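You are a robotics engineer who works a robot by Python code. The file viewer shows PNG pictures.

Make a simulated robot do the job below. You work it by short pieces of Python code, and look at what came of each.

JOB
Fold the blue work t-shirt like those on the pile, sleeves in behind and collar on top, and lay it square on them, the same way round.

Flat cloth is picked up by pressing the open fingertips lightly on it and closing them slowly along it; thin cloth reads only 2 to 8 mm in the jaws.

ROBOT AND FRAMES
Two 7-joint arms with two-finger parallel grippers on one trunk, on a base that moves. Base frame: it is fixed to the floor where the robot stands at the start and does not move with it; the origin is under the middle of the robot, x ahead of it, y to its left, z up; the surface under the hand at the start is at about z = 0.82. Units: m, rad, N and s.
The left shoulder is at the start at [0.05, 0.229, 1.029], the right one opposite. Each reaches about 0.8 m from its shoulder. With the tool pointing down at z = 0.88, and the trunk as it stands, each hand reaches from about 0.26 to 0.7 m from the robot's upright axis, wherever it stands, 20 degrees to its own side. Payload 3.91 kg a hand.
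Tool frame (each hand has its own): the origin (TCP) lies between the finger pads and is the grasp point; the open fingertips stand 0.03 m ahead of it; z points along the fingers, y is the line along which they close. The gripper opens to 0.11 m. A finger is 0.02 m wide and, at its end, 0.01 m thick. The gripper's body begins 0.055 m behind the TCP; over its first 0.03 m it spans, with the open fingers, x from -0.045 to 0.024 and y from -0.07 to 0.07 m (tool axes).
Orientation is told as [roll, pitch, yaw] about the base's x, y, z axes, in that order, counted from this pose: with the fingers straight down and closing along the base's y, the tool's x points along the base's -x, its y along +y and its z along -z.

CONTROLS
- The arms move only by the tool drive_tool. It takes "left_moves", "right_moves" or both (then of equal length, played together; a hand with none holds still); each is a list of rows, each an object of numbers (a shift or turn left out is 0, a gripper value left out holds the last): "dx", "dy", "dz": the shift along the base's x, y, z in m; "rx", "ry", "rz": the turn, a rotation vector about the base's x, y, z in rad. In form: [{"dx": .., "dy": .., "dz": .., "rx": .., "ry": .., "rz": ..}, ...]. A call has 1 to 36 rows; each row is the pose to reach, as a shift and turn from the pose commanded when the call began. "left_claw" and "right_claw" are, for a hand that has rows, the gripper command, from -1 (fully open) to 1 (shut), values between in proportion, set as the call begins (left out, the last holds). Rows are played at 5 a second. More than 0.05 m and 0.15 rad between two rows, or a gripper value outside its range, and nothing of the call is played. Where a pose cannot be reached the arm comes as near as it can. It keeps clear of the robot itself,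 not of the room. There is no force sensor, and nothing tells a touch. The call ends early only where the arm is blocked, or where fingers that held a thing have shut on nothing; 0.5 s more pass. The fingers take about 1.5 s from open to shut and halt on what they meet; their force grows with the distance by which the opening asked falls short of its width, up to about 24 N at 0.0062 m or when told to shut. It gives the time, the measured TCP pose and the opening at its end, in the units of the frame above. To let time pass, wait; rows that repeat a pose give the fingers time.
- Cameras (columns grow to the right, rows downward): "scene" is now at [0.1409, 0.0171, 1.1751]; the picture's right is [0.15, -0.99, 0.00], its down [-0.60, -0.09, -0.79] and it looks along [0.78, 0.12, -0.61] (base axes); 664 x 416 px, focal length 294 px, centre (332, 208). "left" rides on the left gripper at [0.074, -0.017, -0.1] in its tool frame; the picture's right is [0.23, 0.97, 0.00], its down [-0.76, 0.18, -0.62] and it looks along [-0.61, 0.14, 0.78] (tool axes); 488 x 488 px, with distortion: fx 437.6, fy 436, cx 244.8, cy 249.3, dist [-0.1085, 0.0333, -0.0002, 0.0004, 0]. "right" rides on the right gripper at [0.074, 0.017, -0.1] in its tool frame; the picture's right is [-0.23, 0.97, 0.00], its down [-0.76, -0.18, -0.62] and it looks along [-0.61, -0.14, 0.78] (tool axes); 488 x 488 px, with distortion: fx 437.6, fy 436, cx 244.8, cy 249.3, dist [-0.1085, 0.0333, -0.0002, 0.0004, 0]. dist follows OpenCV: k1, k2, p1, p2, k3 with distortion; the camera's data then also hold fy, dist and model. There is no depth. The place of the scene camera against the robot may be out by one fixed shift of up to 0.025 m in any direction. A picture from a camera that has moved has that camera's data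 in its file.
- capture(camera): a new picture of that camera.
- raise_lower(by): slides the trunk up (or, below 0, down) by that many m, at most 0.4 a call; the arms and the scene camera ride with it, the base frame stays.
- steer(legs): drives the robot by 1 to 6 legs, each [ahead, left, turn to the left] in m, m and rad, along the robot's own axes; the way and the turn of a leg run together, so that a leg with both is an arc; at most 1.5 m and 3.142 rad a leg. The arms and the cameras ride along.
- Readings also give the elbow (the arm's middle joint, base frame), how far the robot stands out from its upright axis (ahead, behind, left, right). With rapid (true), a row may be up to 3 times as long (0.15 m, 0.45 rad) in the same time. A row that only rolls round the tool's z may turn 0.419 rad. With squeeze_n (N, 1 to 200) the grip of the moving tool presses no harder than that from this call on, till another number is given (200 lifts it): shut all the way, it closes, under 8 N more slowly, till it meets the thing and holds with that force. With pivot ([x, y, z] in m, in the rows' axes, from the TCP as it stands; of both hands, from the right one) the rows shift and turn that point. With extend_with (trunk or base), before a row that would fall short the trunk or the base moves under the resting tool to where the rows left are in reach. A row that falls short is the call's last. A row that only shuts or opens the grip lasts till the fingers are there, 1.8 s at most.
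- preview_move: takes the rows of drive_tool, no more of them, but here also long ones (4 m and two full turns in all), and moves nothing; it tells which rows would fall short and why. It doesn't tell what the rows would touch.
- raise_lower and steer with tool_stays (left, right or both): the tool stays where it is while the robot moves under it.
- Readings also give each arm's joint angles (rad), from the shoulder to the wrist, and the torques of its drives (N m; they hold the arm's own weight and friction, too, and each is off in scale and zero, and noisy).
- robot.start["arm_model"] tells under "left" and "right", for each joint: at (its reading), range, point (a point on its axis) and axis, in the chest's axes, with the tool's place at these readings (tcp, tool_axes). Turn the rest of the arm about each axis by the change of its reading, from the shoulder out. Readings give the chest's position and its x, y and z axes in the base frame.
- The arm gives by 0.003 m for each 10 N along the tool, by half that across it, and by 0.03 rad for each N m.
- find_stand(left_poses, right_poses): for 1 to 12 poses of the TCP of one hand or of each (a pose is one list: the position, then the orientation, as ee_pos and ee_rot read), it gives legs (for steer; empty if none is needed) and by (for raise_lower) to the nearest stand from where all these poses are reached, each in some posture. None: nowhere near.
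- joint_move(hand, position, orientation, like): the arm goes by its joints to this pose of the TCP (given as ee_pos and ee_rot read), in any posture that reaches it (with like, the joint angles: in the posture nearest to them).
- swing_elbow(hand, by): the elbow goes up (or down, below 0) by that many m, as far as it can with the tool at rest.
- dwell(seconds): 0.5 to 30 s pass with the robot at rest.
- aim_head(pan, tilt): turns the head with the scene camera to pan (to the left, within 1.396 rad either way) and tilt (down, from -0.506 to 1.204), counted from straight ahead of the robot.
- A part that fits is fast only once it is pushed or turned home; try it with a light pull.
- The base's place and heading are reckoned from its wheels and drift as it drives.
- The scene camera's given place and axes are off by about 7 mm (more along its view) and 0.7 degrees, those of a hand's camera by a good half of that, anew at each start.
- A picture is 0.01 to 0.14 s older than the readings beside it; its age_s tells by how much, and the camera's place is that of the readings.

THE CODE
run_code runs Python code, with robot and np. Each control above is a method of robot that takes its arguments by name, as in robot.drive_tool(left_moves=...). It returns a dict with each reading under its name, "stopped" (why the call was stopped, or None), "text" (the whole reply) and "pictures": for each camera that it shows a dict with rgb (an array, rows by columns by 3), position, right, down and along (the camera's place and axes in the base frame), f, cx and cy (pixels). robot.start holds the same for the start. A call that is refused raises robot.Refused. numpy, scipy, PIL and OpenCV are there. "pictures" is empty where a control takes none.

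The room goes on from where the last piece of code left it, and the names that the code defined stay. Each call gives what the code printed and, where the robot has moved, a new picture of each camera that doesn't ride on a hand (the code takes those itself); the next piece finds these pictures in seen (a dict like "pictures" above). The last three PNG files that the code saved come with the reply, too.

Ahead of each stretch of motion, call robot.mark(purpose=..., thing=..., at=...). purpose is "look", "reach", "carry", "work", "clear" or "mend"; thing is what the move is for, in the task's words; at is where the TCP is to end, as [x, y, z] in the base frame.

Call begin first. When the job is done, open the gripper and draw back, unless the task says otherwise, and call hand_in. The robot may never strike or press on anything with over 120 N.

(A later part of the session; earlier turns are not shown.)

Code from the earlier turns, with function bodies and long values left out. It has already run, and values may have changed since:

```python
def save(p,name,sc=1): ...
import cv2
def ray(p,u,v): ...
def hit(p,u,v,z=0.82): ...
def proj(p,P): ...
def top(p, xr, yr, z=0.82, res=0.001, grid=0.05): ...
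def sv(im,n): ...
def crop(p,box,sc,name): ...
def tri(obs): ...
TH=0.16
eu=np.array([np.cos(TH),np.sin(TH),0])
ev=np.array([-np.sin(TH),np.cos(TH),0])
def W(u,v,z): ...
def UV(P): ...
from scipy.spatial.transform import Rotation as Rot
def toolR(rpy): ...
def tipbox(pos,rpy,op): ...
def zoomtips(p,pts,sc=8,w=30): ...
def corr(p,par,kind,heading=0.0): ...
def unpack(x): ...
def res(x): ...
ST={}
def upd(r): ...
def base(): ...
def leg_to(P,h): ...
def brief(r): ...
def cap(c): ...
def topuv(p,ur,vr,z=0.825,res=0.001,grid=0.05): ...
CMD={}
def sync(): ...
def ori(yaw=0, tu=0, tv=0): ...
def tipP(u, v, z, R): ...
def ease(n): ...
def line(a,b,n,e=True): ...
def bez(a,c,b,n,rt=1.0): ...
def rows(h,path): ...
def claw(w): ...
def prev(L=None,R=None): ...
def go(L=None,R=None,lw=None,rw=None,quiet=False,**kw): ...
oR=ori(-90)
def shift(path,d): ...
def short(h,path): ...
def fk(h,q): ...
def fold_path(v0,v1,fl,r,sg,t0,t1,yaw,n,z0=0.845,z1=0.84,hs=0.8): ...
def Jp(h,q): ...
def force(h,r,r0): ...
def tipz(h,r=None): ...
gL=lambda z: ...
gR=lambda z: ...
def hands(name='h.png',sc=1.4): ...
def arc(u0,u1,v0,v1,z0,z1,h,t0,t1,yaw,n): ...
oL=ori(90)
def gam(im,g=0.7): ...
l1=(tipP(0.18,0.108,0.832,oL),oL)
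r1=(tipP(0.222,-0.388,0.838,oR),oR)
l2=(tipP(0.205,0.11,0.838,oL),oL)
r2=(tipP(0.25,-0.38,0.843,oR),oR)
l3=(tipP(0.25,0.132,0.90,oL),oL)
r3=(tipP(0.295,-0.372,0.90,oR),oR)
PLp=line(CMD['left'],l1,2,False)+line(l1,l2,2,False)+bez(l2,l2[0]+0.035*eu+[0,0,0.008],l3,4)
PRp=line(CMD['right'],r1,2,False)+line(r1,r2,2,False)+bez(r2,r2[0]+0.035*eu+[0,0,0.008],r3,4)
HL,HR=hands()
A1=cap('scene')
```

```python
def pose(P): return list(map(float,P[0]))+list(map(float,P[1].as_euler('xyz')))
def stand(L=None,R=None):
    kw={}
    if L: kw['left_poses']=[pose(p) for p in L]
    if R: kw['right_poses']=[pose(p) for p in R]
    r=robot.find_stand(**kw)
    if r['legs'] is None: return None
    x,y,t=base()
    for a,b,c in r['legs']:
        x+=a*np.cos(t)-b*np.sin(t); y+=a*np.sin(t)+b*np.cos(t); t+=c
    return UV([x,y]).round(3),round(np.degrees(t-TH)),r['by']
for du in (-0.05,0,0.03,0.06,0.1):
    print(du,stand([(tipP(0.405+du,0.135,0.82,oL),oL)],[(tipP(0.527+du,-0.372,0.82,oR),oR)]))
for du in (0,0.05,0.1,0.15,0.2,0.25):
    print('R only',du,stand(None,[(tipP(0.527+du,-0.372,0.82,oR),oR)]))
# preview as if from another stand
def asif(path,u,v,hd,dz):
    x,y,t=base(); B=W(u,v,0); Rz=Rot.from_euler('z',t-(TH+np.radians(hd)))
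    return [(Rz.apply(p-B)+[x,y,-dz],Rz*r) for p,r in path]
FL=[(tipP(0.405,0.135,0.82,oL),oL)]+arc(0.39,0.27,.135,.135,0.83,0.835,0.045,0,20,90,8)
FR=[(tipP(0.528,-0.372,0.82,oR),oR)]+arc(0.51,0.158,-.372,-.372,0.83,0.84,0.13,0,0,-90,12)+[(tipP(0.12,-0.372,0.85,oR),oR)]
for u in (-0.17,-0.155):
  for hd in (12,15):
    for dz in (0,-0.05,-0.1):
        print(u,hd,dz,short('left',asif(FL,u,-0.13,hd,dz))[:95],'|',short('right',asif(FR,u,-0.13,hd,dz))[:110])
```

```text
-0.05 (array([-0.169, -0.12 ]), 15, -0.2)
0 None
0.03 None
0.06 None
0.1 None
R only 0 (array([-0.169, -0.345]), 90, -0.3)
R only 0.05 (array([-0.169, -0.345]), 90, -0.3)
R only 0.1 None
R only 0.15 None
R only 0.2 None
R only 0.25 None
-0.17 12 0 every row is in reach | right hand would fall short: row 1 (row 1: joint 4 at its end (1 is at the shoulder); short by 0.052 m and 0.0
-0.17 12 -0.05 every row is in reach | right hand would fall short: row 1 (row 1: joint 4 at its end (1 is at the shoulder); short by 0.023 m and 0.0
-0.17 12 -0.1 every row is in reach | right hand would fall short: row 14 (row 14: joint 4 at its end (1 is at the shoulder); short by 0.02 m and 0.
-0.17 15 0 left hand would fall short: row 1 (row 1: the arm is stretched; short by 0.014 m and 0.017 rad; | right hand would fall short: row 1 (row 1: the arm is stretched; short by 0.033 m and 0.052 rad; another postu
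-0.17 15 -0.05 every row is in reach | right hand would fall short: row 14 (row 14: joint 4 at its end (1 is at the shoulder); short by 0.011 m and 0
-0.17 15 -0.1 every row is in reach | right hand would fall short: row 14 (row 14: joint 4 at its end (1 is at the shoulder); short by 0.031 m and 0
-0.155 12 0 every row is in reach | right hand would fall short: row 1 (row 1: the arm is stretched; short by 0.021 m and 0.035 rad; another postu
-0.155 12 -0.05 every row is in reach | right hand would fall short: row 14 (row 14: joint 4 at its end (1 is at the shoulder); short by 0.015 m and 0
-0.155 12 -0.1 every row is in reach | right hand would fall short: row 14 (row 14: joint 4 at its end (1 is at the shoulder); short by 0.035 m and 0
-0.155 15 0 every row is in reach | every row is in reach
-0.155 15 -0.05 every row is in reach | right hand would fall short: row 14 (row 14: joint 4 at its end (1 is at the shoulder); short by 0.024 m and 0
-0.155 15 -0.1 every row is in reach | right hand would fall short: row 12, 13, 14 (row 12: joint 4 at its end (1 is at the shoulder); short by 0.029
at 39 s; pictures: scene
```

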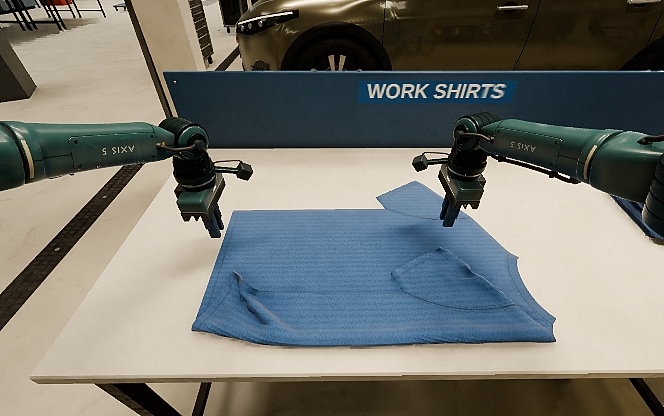

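```python
robot.mark(purpose='reach',thing='far hem corner and far sleeve of the blue t-shirt',at=list(tipP(0.528,-0.372,0.845,oR)))
brief(robot.steer(legs=[leg_to(W(-0.162,-0.15,0),TH+np.radians(14))])); sync()
A1=cap('scene'); sv(topuv(A1,(-0.05,0.65),(-0.65,0.3),z=0.823,res=0.0008),'t0.png')
```

```text
stopped None t 40.9 base [ 0.3181 -0.1791  0.401 ] [-0.1637 -0.155 ]
left uvz [0.3339 0.2326] 0.9304 rot [-0.002, 0.0, 1.976] op 0.0127 tq [16.88, 1.3, 5.13, -2.65, 0.04, 0.17, 0.16]
right uvz [ 0.4977 -0.246 ] 0.9307 rot [0.0, -0.002, -1.168] op 0.0131 tq [17.69, 0.27, 3.89, -0.73, -0.04, 0.06, -0.1]
at 41 s; pictures: scene, t0.png
```

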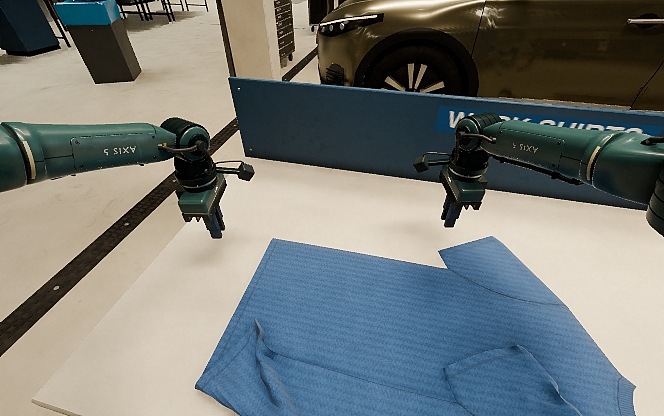

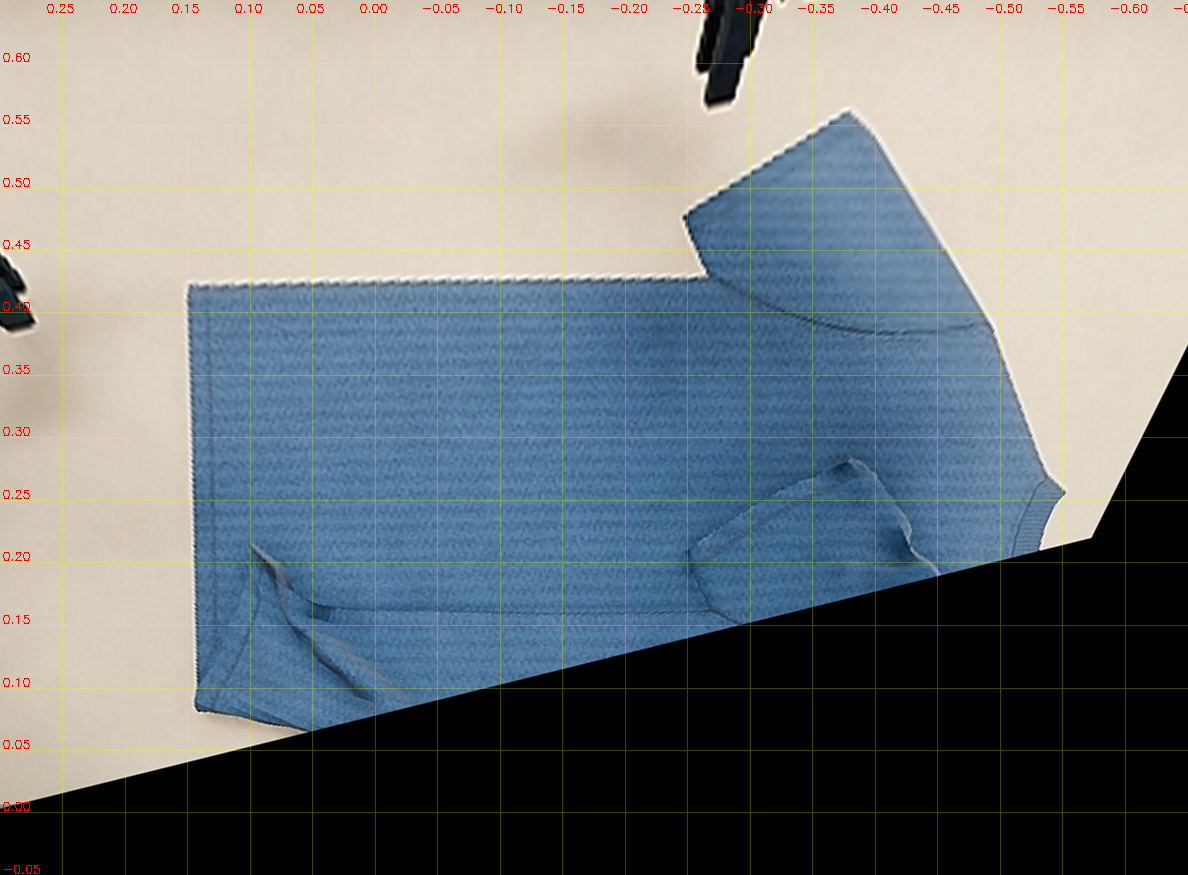

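```python
brief(robot.raise_lower(by=-0.05)); sync()
aL=(tipP(0.406,0.128,0.832,oL),oL); aR=(tipP(0.528,-0.377,0.836,oR),oR)
PLp=bez(CMD['left'],aL[0]+[0,0,0.022],aL,8); PRp=bez(CMD['right'],aR[0]+[0,0,0.018],aR,8)
prev(PLp,PRp)
go(PLp,PRp,lw=0.034,rw=0.036)
ref=dict(ST)
HL,HR=hands()
sv(np.hstack([topuv(HL,(0.3,0.5),(0.02,0.22),z=0.821,res=0.0004,grid=0.02),topuv(HR,(0.42,0.62),(-0.48,-0.28),z=0.826,res=0.0004,grid=0.02)]),'t1.png')
```

```text
stopped None t 42.1 base [ 0.3186 -0.1791  0.403 ] [-0.1632 -0.1551]
left uvz [0.3338 0.2323] 0.8818 rot [-0.003, 0.0, 1.976] op 0.0127 tq [16.11, 0.36, 5.26, -2.82, 0.03, 0.01, 0.05]
right uvz [ 0.4978 -0.2462] 0.882 rot [0.002, -0.002, -1.168] op 0.0131 tq [16.99, -0.62, 4.18, -0.85, -0.02, -0.04, -0.11]
every row is in reach
stopped None t 44.9 base [ 0.3186 -0.1791  0.403 ] [-0.1632 -0.1551]
left uvz [0.4047 0.1285] 0.8608 rot [0.002, 0.0, 1.733] op 0.0336 tq [18.35, 1.5, 3.62, -2.52, -0.01, 0.01, 0.12]
right uvz [ 0.5266 -0.3765] 0.8649 rot [0.002, -0.004, -1.41] op 0.0361 tq [17.12, 0.85, 2.89, -1.11, -0.05, 0.06, -0.12]
  left meas-cmd [-0.0013  0.0003 -0.0012]
  right meas-cmd [-0.0014  0.0003 -0.0011]
at 45 s; pictures: scene, h.png, t1.png
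```

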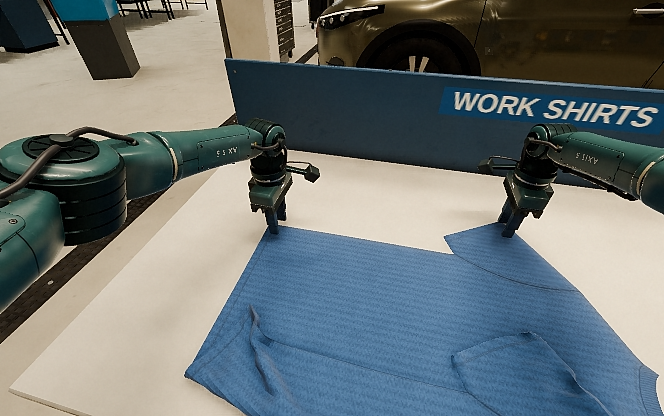

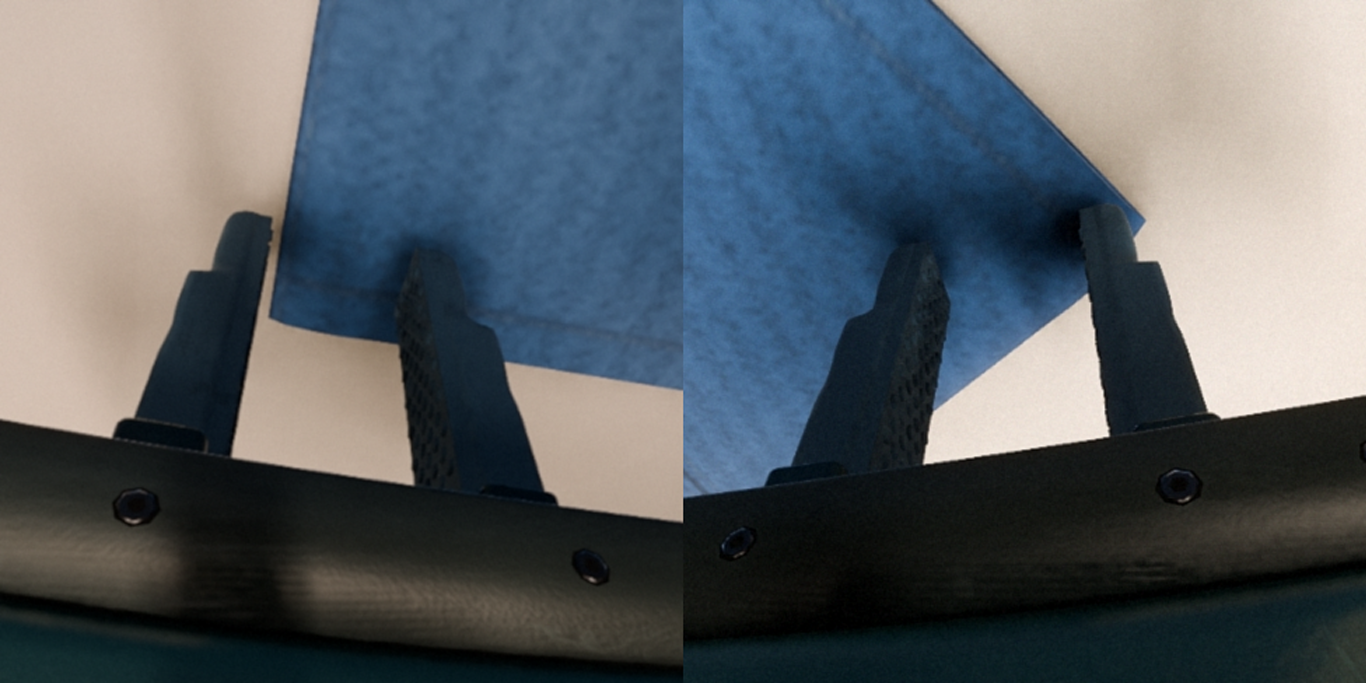

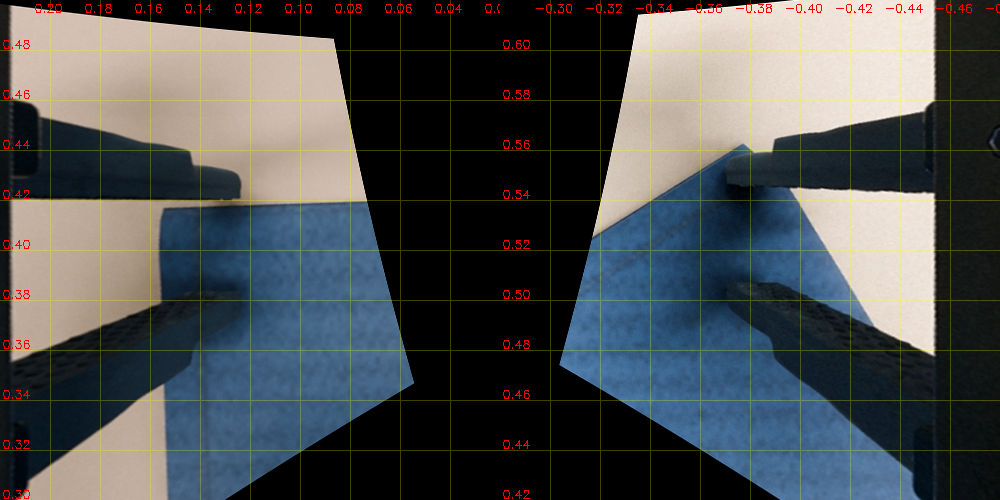

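```python
gL=lambda z,u=0.401:(tipP(u,0.132,z,oL),oL); gR=lambda z,u=0.528:(tipP(u,-0.375,z,oR),oR)
r=go(line(CMD['left'],gL(0.8185),3),line(CMD['right'],gR(0.823),3))
for h in('left','right'): print(h,force(h,r,ref),tipz(h))
```

```text
stopped None t 46.0 base [ 0.3186 -0.1791  0.401 ] [-0.1632 -0.1551]
left uvz [0.3999 0.1322] 0.849 rot [0.002, 0.0, 1.731] op 0.0336 tq [15.57, 1.14, 3.29, -3.41, -0.04, 0.16, 0.07]
right uvz [ 0.527  -0.3739] 0.8554 rot [0.007, -0.002, -1.41] op 0.0361 tq [13.87, 0.44, 1.95, -0.01, 0.08, 0.06, -0.03]
  left meas-cmd [-0.0011 -0.      0.0005]
  right meas-cmd [-0.0012  0.0009  0.0024]
left [-2.3445  0.4909  5.8634] 0.8190000599999799
right [ 0.9652 -0.9055  5.3514] 0.8254007949955088
at 46 s; pictures: scene
```

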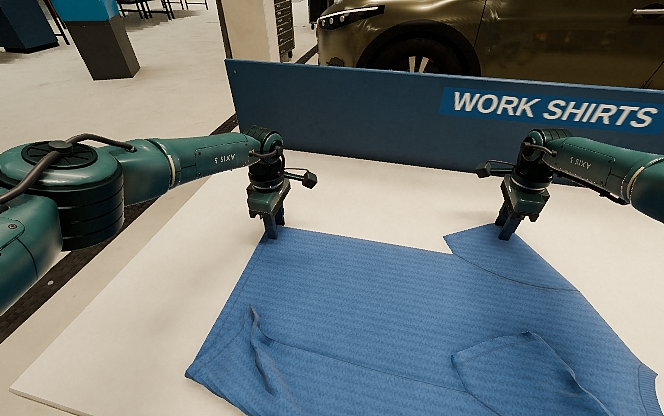

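```python
robot.mark(purpose='work',thing='pinch the far hem corner and far sleeve',at=list(gR(0.8225,0.512)[0]))
go(line(CMD['left'],gL(0.8175,0.386),3,False)+[gL(0.8175,0.386)],line(CMD['right'],gR(0.8225,0.512),3,False)+[gR(0.8225,0.512)],lw=0,rw=0)
HL,HR=hands()
```

```text
stopped None t 47.1 base [ 0.3186 -0.1791  0.403 ] [-0.1632 -0.1551]
left uvz [0.3852 0.1325] 0.8491 rot [-0.006, 0.002, 1.73] op 0.0017 tq [14.48, 1.33, 3.46, -2.71, 0.08, 0.21, 0.12]
right uvz [ 0.511  -0.3735] 0.8556 rot [0.007, 0.002, -1.414] op 0.0034 tq [12.45, -0.04, 2.57, -0.73, -0.01, 0.19, -0.12]
  left meas-cmd [-0.0008  0.0004  0.0016]
  right meas-cmd [-0.0012  0.0013  0.0031]
at 47 s; pictures: scene, h.png
```

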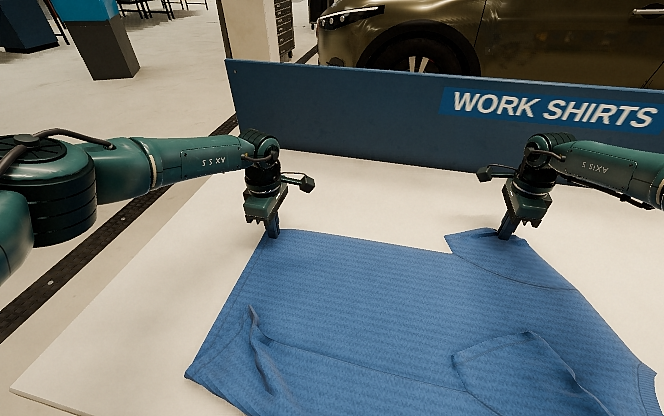

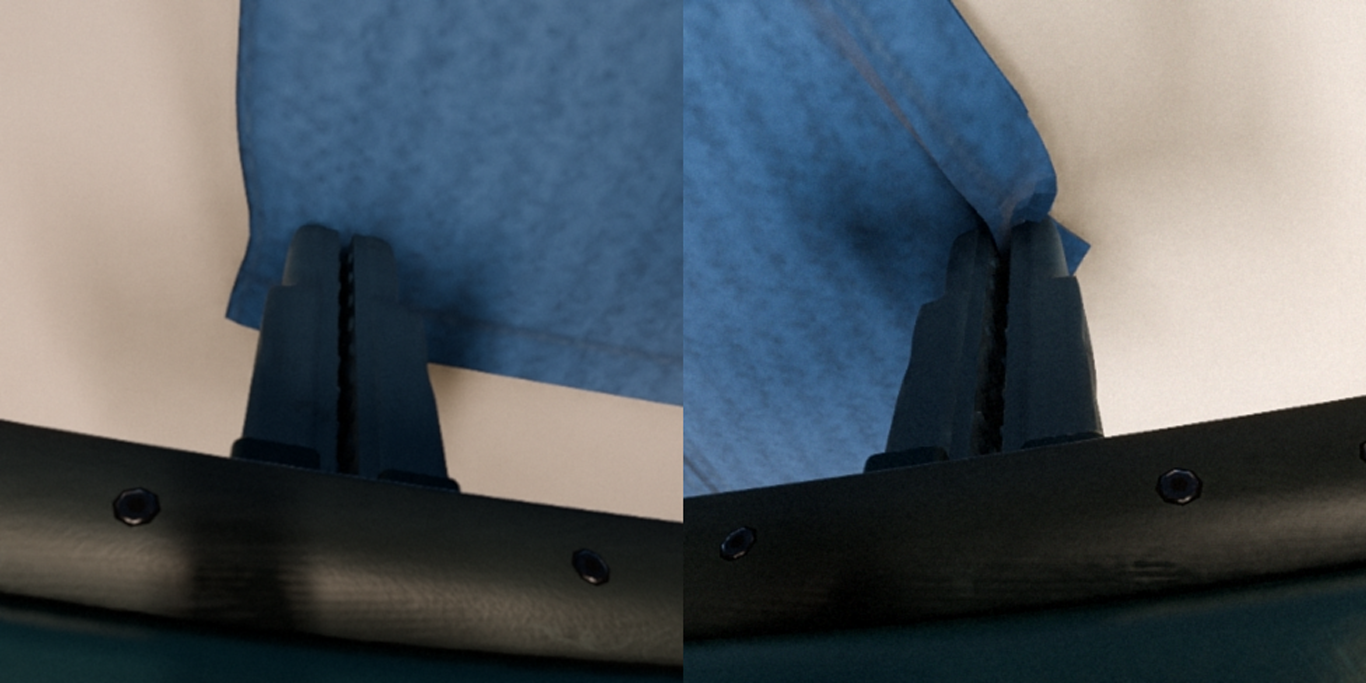

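```python
r=robot.capture(camera='left'); print({k:v for k,v in r.items() if 'opening' in k or k=='clock'})
HL=cap('left')
im=gam(HL['rgb'],0.6)[100:340,120:400]
sv(cv2.resize(im,None,fx=4,fy=4,interpolation=cv2.INTER_CUBIC),'c.png')
sv(topuv(HL,(0.3,0.5),(0.02,0.22),z=0.821,res=0.0004,grid=0.02),'t1.png')
A1=cap('scene'); crop(A1,(230,190,330,270),9,'d.png')
```

```text
{}
at 47 s; pictures: c.png, t1.png, d.png
```

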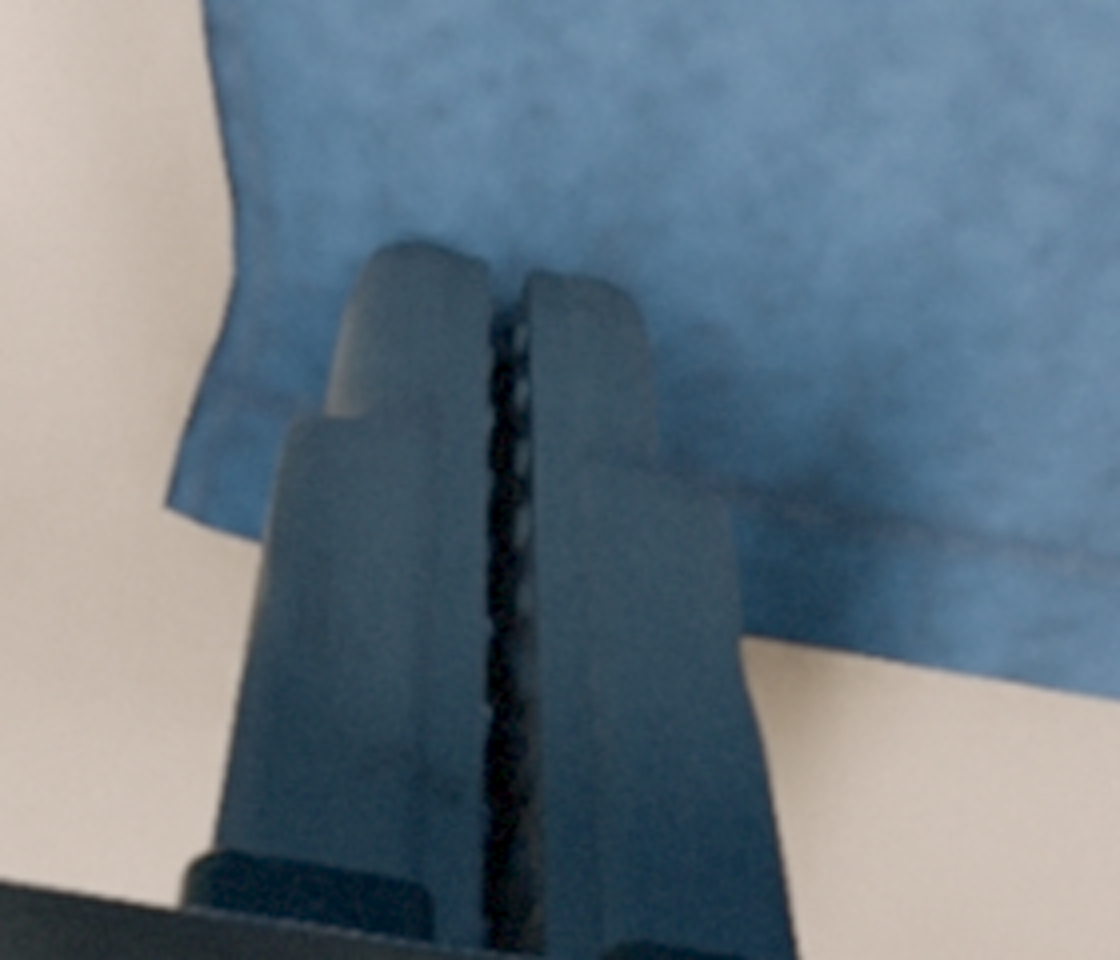

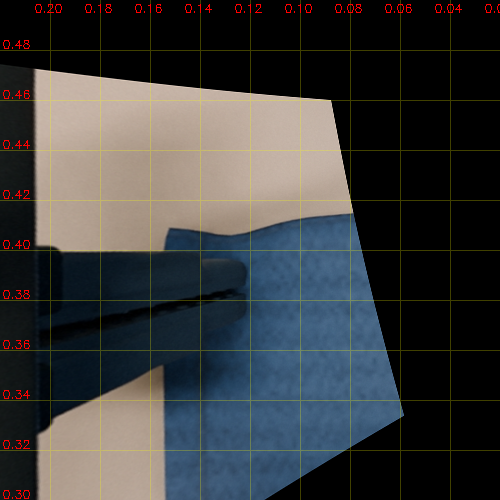

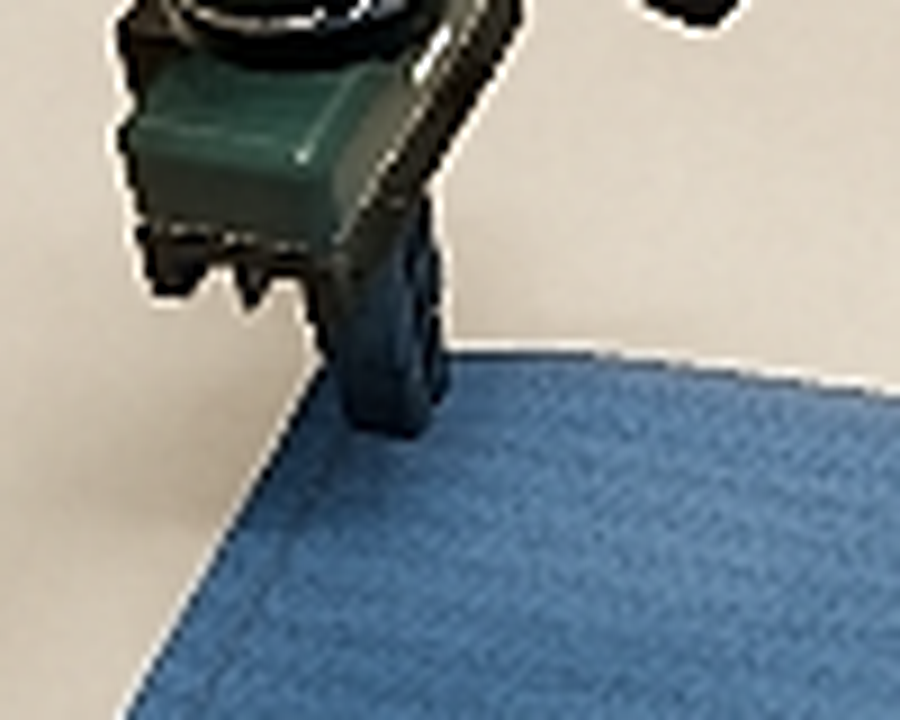

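```python
robot.mark(purpose='mend',thing='grip the far hem corner anew',at=list(tipP(0.388,0.128,0.817,ori(135))))
oD=ori(135)
up=(tipP(0.386,0.132,0.832,oL),oL)
go([up],None,lw=0.04,quiet=True)
go(line(up,(tipP(0.388,0.128,0.831,oD),oD),7),None)
ref=dict(ST)
HL=cap('left'); sv(topuv(HL,(0.3,0.5),(0.02,0.22),z=0.821,res=0.0004,grid=0.02),'t1.png'); save(HL,'h.png',1.4)
```

```text
stopped None t 50.4 base [ 0.3186 -0.1791  0.403 ] [-0.1632 -0.1551]
left uvz [0.3862 0.128 ] 0.8604 rot [-0.002, 0.0, 2.519] op 0.0399 tq [18.19, 0.97, 4.57, -2.22, -0.03, 0.03, 0.1]
right uvz [ 0.511  -0.3734] 0.8557 rot [0.005, 0.002, -1.414] op 0.0034 tq [12.58, 0.17, 2.49, -0.44, -0.01, 0.0, -0.07]
  left meas-cmd [-0.0018 -0.0003 -0.0006]
  right meas-cmd [-0.0012  0.0014  0.0032]
at 50 s; pictures: scene, t1.png, h.png
```

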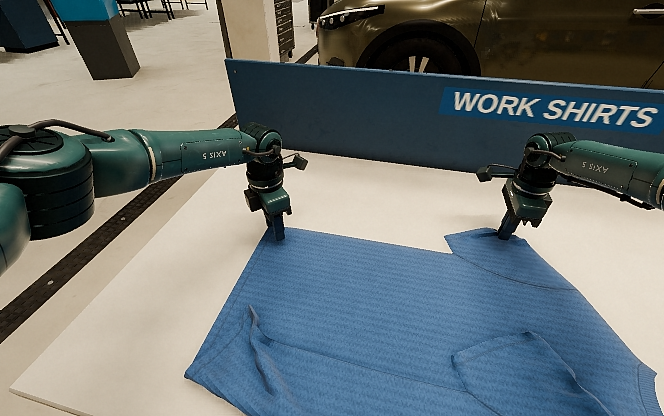

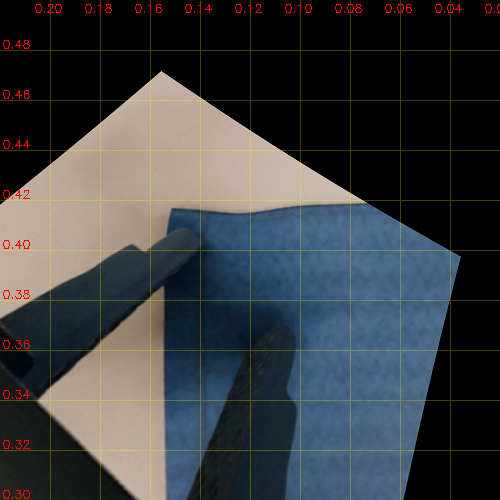

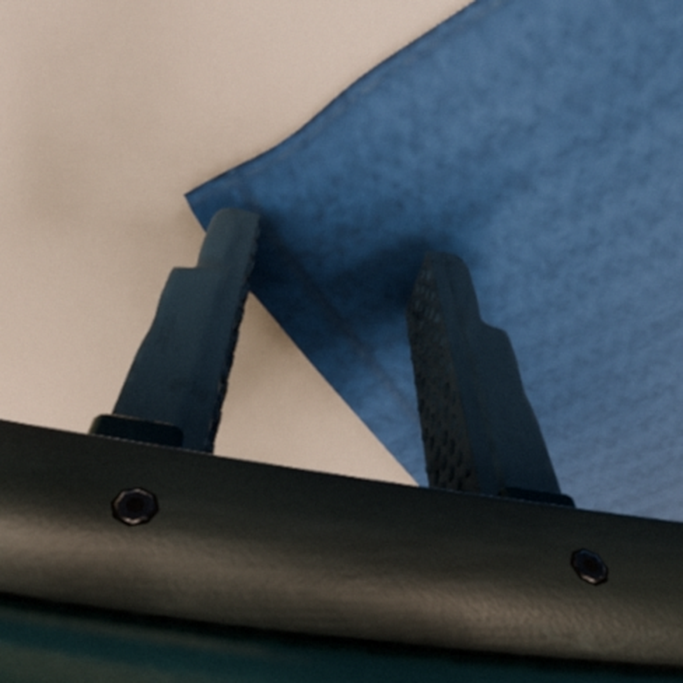

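```python
gD=lambda k,z=0.8165:(tipP(0.391-k*0.7071,0.126-k*0.7071,z,oD),oD)
r=go(line(CMD['left'],gD(0),3),None); print(force('left',r,ref),tipz('left'))
go(line(CMD['left'],gD(0.009),2,False),None,lw=0.021,quiet=True)
HL1=cap('left')
go(line(CMD['left'],gD(0.018),2,False)+[gD(0.018)],None,lw=0)
HL=cap('left'); sv(cv2.resize(gam(np.hstack([HL1['rgb'],HL['rgb']])),None,fx=1.4,fy=1.4,interpolation=cv2.INTER_CUBIC),'h.png')
```

```text
stopped None t 51.5 base [ 0.3186 -0.1791  0.403 ] [-0.1632 -0.1551]
left uvz [0.3903 0.126 ] 0.8491 rot [-0.005, 0.0, 2.515] op 0.0397 tq [14.46, 1.12, 2.77, -2.03, -0.01, -0.16, 0.17]
right uvz [ 0.5109 -0.3735] 0.8556 rot [0.007, 0.002, -1.414] op 0.0034 tq [12.73, 0.13, 2.46, -0.51, -0.01, 0.25, -0.08]
  left meas-cmd [-0.0007 -0.0001  0.0026]
  right meas-cmd [-0.0013  0.0013  0.0031]
[-1.0067 -0.1432  7.5419] 0.8191003749992187
stopped None t 54.3 base [ 0.3186 -0.1791  0.403 ] [-0.1632 -0.1551]
left uvz [0.3781 0.1131] 0.8491 rot [-0.003, 0.0, 2.52] op 0.0032 tq [13.04, 0.14, 3.56, -2.37, 0.25, 0.21, 0.05]
right uvz [ 0.5109 -0.3734] 0.8556 rot [0.007, 0.002, -1.414] op 0.0034 tq [12.93, 0.3, 2.39, -0.17, -0.01, 0.22, -0.06]
  left meas-cmd [-0.0001 -0.0002  0.0026]
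  right meas-cmd [-0.0013  0.0014  0.0031]
at 54 s; pictures: scene, h.png
```

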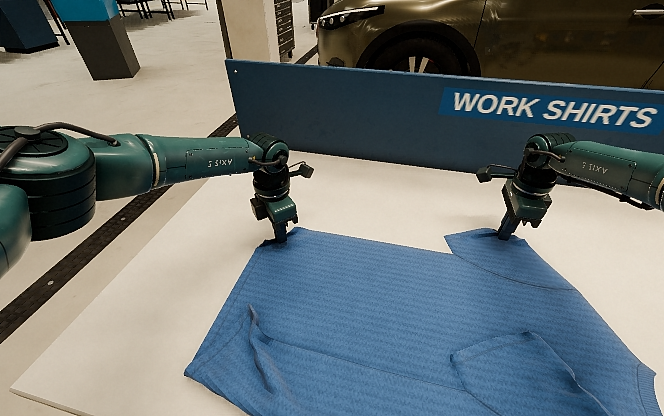

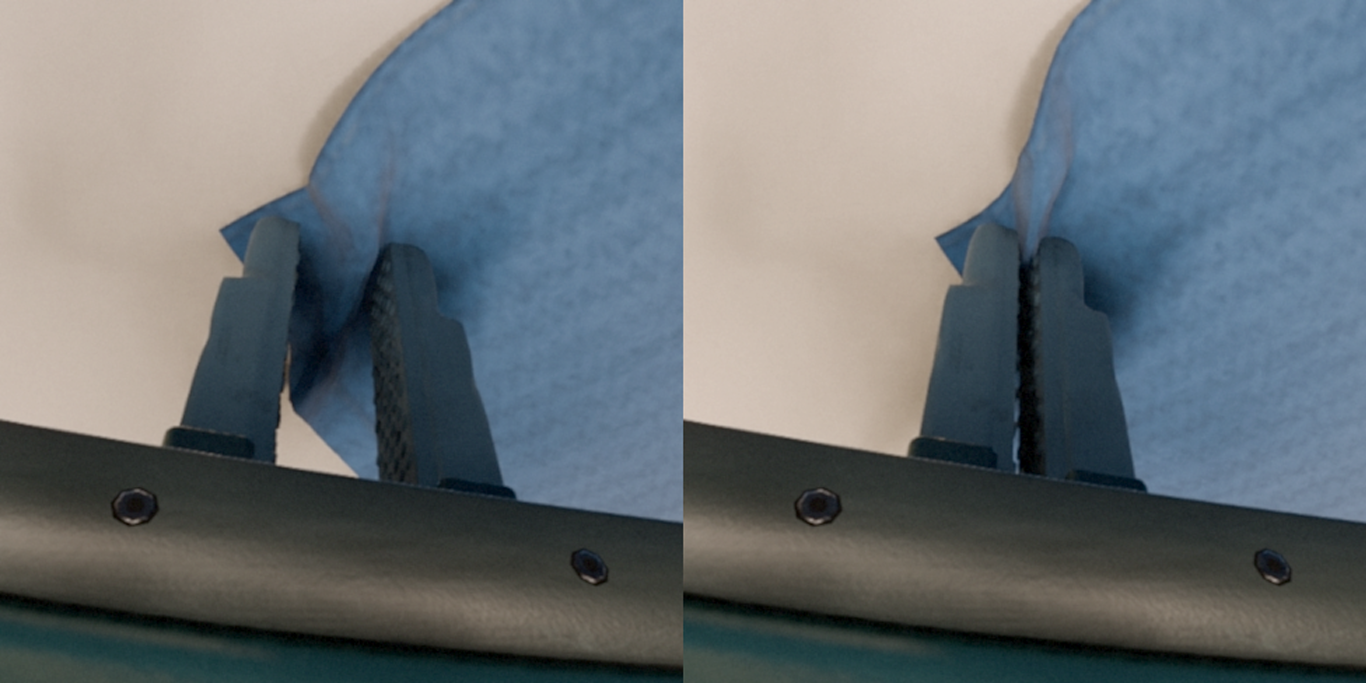

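```python
def arc2(u0,u1,v0,v1,z0,z1,h,t0,t1,y0,y1,n):
    out=[]
    for t in ease(n):
        a=np.pi*t; R=ori(y0+(y1-y0)*t,tu=t0+(t1-t0)*t); s_=(1-np.cos(a))/2
        out.append((tipP(u0+(u1-u0)*s_,v0+(v1-v0)*t,z0+(z1-z0)*t+h*np.sin(a),R),R))
    return out
PLp=arc2(0.378,0.278,0.113,0.113,0.82,0.835,0.04,0,15,135,45,22)
PRp=arc2(0.511,0.166,-0.375,-0.375,0.826,0.843,0.125,0,0,-90,-90,22)
prev(PLp,PRp)
robot.mark(purpose='work',thing='fold the far side and sleeve in',at=list(PRp[-1][0]))
go(PLp,PRp)
hands()
A1=cap('scene'); sv(topuv(A1,(-0.05,0.5),(-0.65,0.3),z=0.826,res=0.0008),'t0.png')
```

```text
every row is in reach
stopped None t 59.8 base [ 0.3186 -0.1791  0.403 ] [-0.1632 -0.1551]
left uvz [0.2696 0.1136] 0.8636 rot [-0.19, -0.182, 0.968] op 0.0032 tq [13.86, 1.36, 6.53, -1.88, -0.12, 0.05, 0.01]
right uvz [ 0.1648 -0.3743] 0.8722 rot [-0.005, 0.0, -1.412] op 0.0034 tq [5.98, -0.27, 3.77, 2.31, -0.06, 0.08, -0.08]
  left meas-cmd [-0.0007  0.0005 -0.0004]
  right meas-cmd [-0.0013  0.0005 -0.0008]
at 60 s; pictures: scene, h.png, t0.png
```

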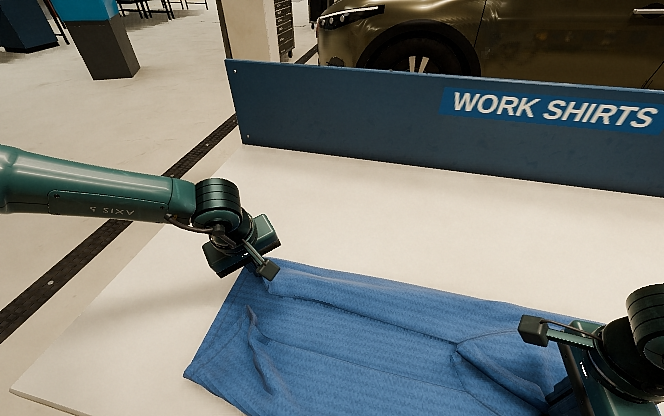

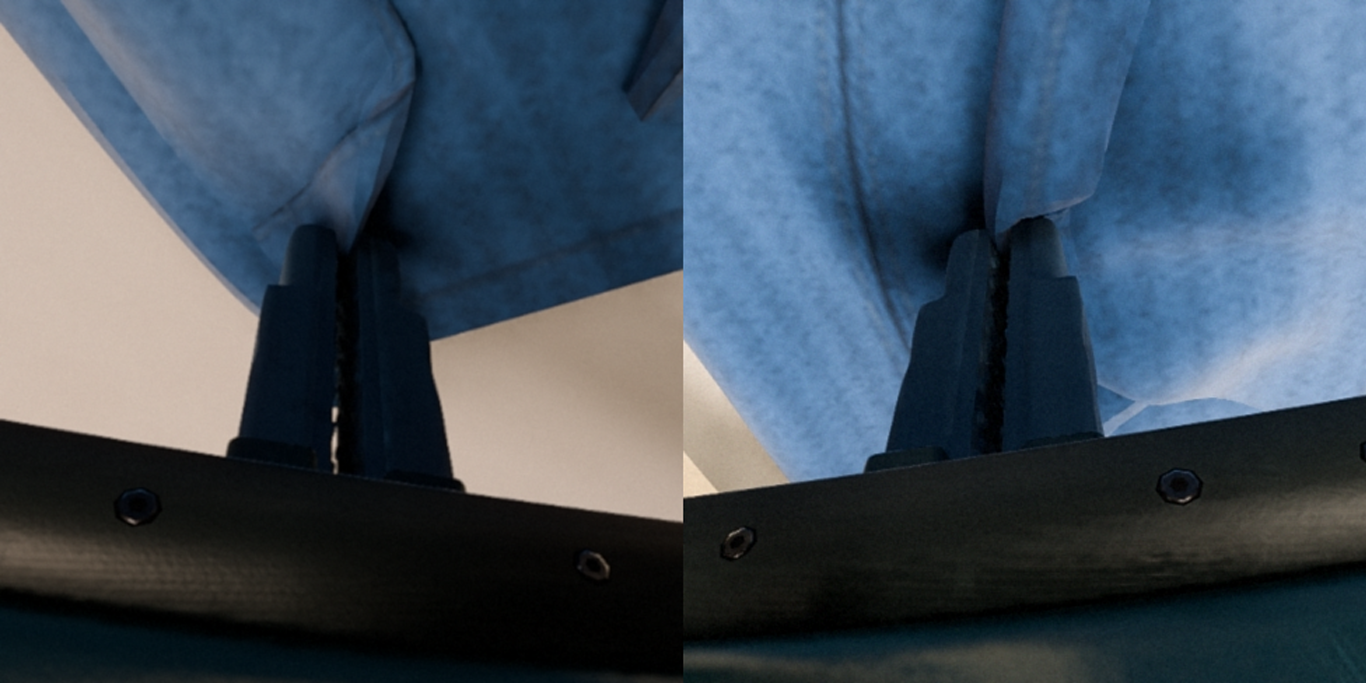

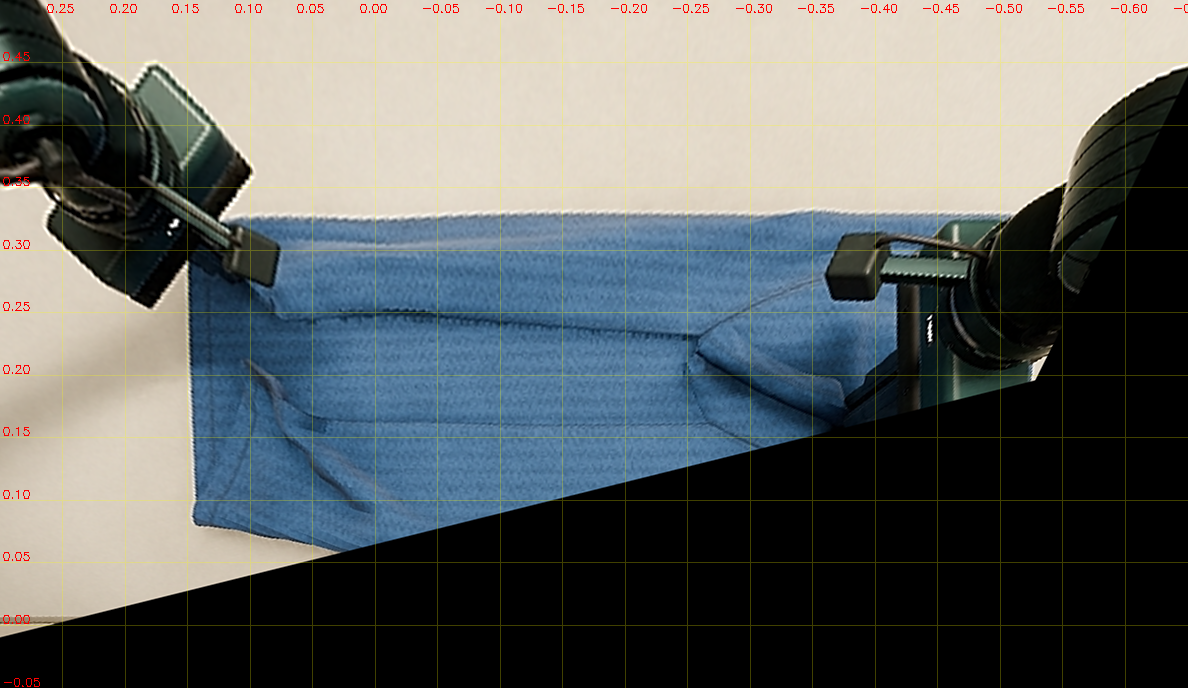

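```python
robot.mark(purpose='clear',thing='far flap of the blue t-shirt',at=list(tipP(0.12,-0.37,0.90,ori(-90,tu=-25))))
go([CMD['left']]*2,[CMD['right']]*2,lw=0.022,rw=0.022,quiet=True)
HL0,HR0=hands('h1.png')
oa=ori(45); ob=ori(-90,tu=-12); oc=ori(-90,tu=-28)
l1=(tipP(0.262,0.126,0.831,oa),oa); l2=(tipP(0.228,0.152,0.834,oa),oa); l3=(tipP(0.20,0.175,0.90,oa),oa)
r1=(tipP(0.146,-0.374,0.842,ob),ob); r2=(tipP(0.10,-0.372,0.848,oc),oc); r3=(tipP(0.085,-0.385,0.90,ori(-90,tu=-38)),ori(-90,tu=-38))
PLp=line(CMD['left'],l1,3,False)+line(l1,l2,4,False)+bez(l2,l2[0]-0.02*eu+0.015*ev+[0,0,0.01],l3,4)
PRp=line(CMD['right'],r1,3,False)+line(r1,r2,4,False)+bez(r2,r2[0]-0.015*eu+[0,0,0.01],r3,4)
prev(PLp,PRp)
```

```text
every row is in reach
at 61 s; pictures: scene, h1.png
```

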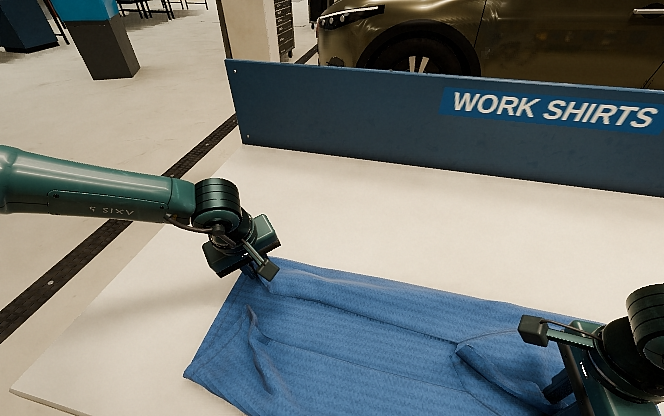

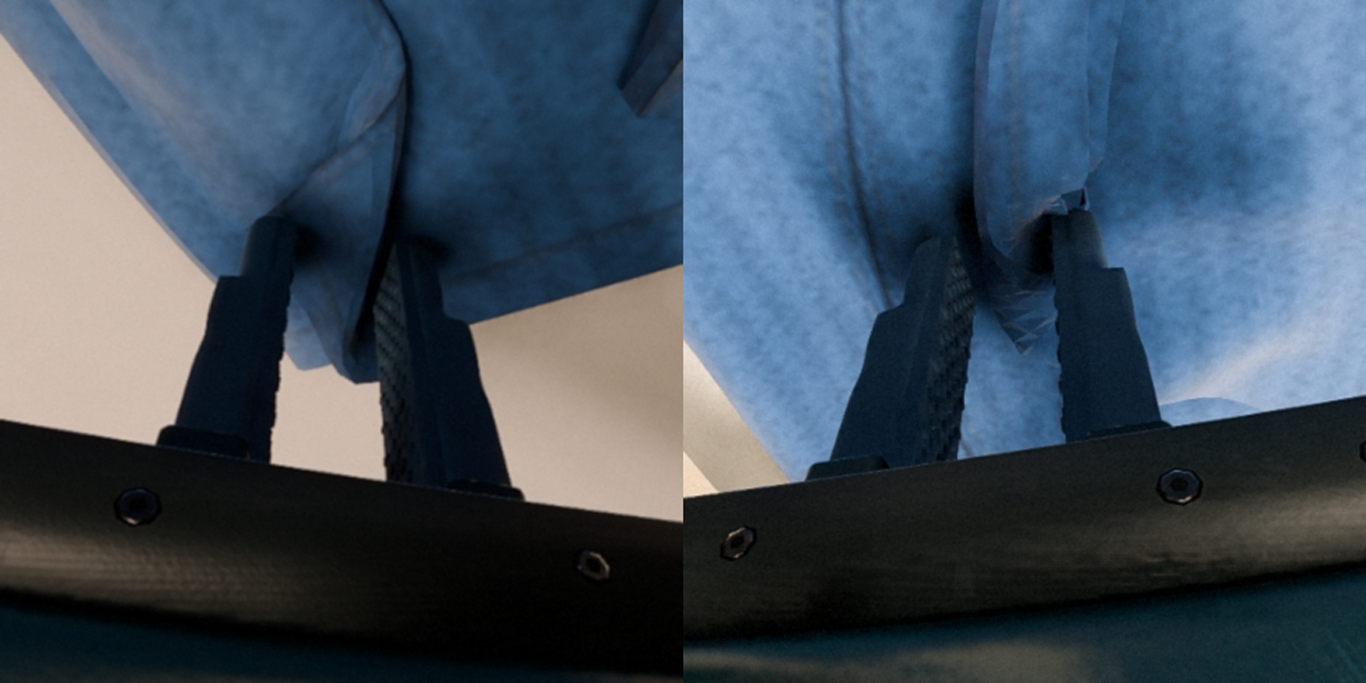

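```python
l1=(tipP(0.262,0.126,0.832,oa),oa); l2=(tipP(0.228,0.152,0.836,oa),oa)
r1=(tipP(0.146,-0.374,0.845,ob),ob); r2=(tipP(0.10,-0.372,0.854,oc),oc)
PLp=line(CMD['left'],l1,3,False)+line(l1,l2,4,False)+bez(l2,l2[0]-0.02*eu+0.015*ev+[0,0,0.01],l3,4)
PRp=line(CMD['right'],r1,3,False)+line(r1,r2,4,False)+bez(r2,r2[0]-0.015*eu+[0,0,0.01],r3,4)
go(PLp,PRp)
hands()
A1=cap('scene'); sv(topuv(A1,(-0.05,0.5),(-0.65,0.3),z=0.826,res=0.0008),'t0.png')
```

```text
stopped None t 63.5 base [ 0.3186 -0.1791  0.403 ] [-0.1632 -0.1551]
left uvz [0.199  0.1756] 0.9298 rot [0.0, 0.003, 0.943] op 0.0222 tq [11.69, -1.01, 6.24, -2.48, 0.12, 0.13, 0.11]
right uvz [ 0.1018 -0.3847] 0.9232 rot [-0.662, 0.002, -1.412] op 0.0224 tq [6.8, -0.39, 4.29, 1.8, 0.52, 0.43, -0.09]
  left meas-cmd [-0.0011  0.0005 -0.0002]
  right meas-cmd [-0.0017 -0.     -0.0004]
at 63 s; pictures: scene, h.png, t0.png
```

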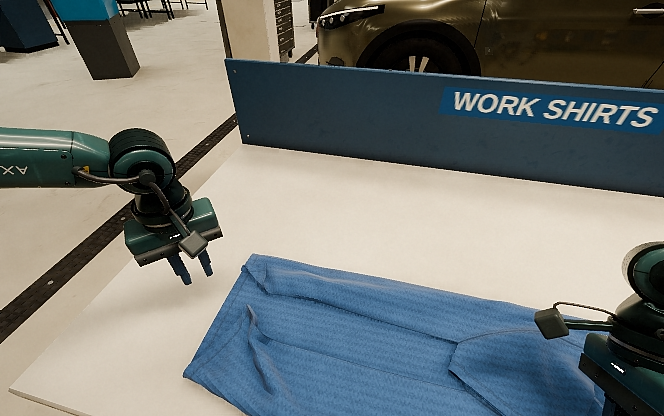

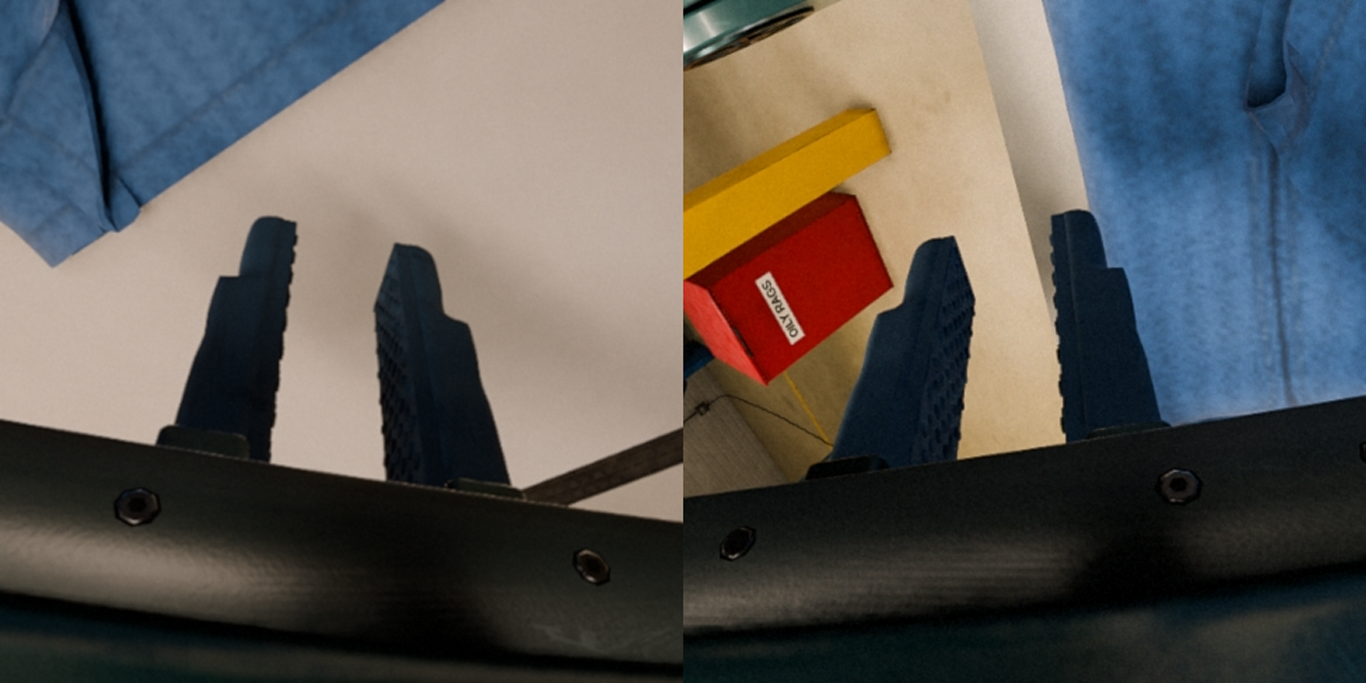

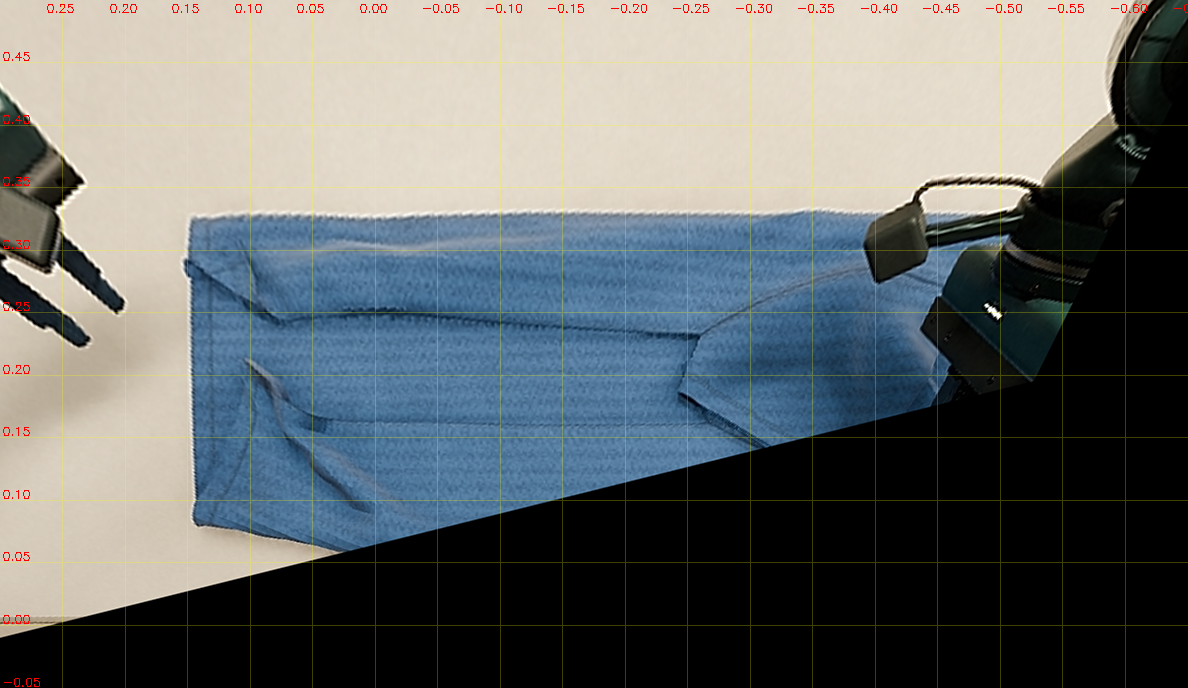

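```python
HR=cap('right')
for n,(u,v) in dict(post1=(873,107),post2=(891,152),bin1=(857,195),bin2=(893,287)).items():
    P=hit(HR,(u-683)/1.4,v/1.4,0.0); print(n,UV(P))
sv(topuv(HR,(-2.0,0.5),(-3.0,0.0),z=0.0,res=0.003,grid=0.25),'t1.png')
save(HR,'h.png',2)
print(ST['stands out'],ST['trunk travel left (down, up)'],ST['left_elbow'],ST['right_elbow'],ST['left_joint angles'],ST['right_joint angles'])
```

```text
post1 [-1.234 -0.688]
post2 [-1.2263 -0.8163]
bin1 [-1.4832 -0.9727]
bin2 [-1.4967 -1.3318]
[0.48, 0.3, 0.53, 0.6] [-0.399, 0.104] [0.3781, 0.342, 1.226] [0.6449, -0.615, 1.1739] [1.845, 0.874, -2.112, 1.913, -1.506, 1.204, -1.621] [1.632, 1.372, -2.047, 2.255, -1.234, 1.546, -0.515]
at 63 s; pictures: t1.png, h.png
```

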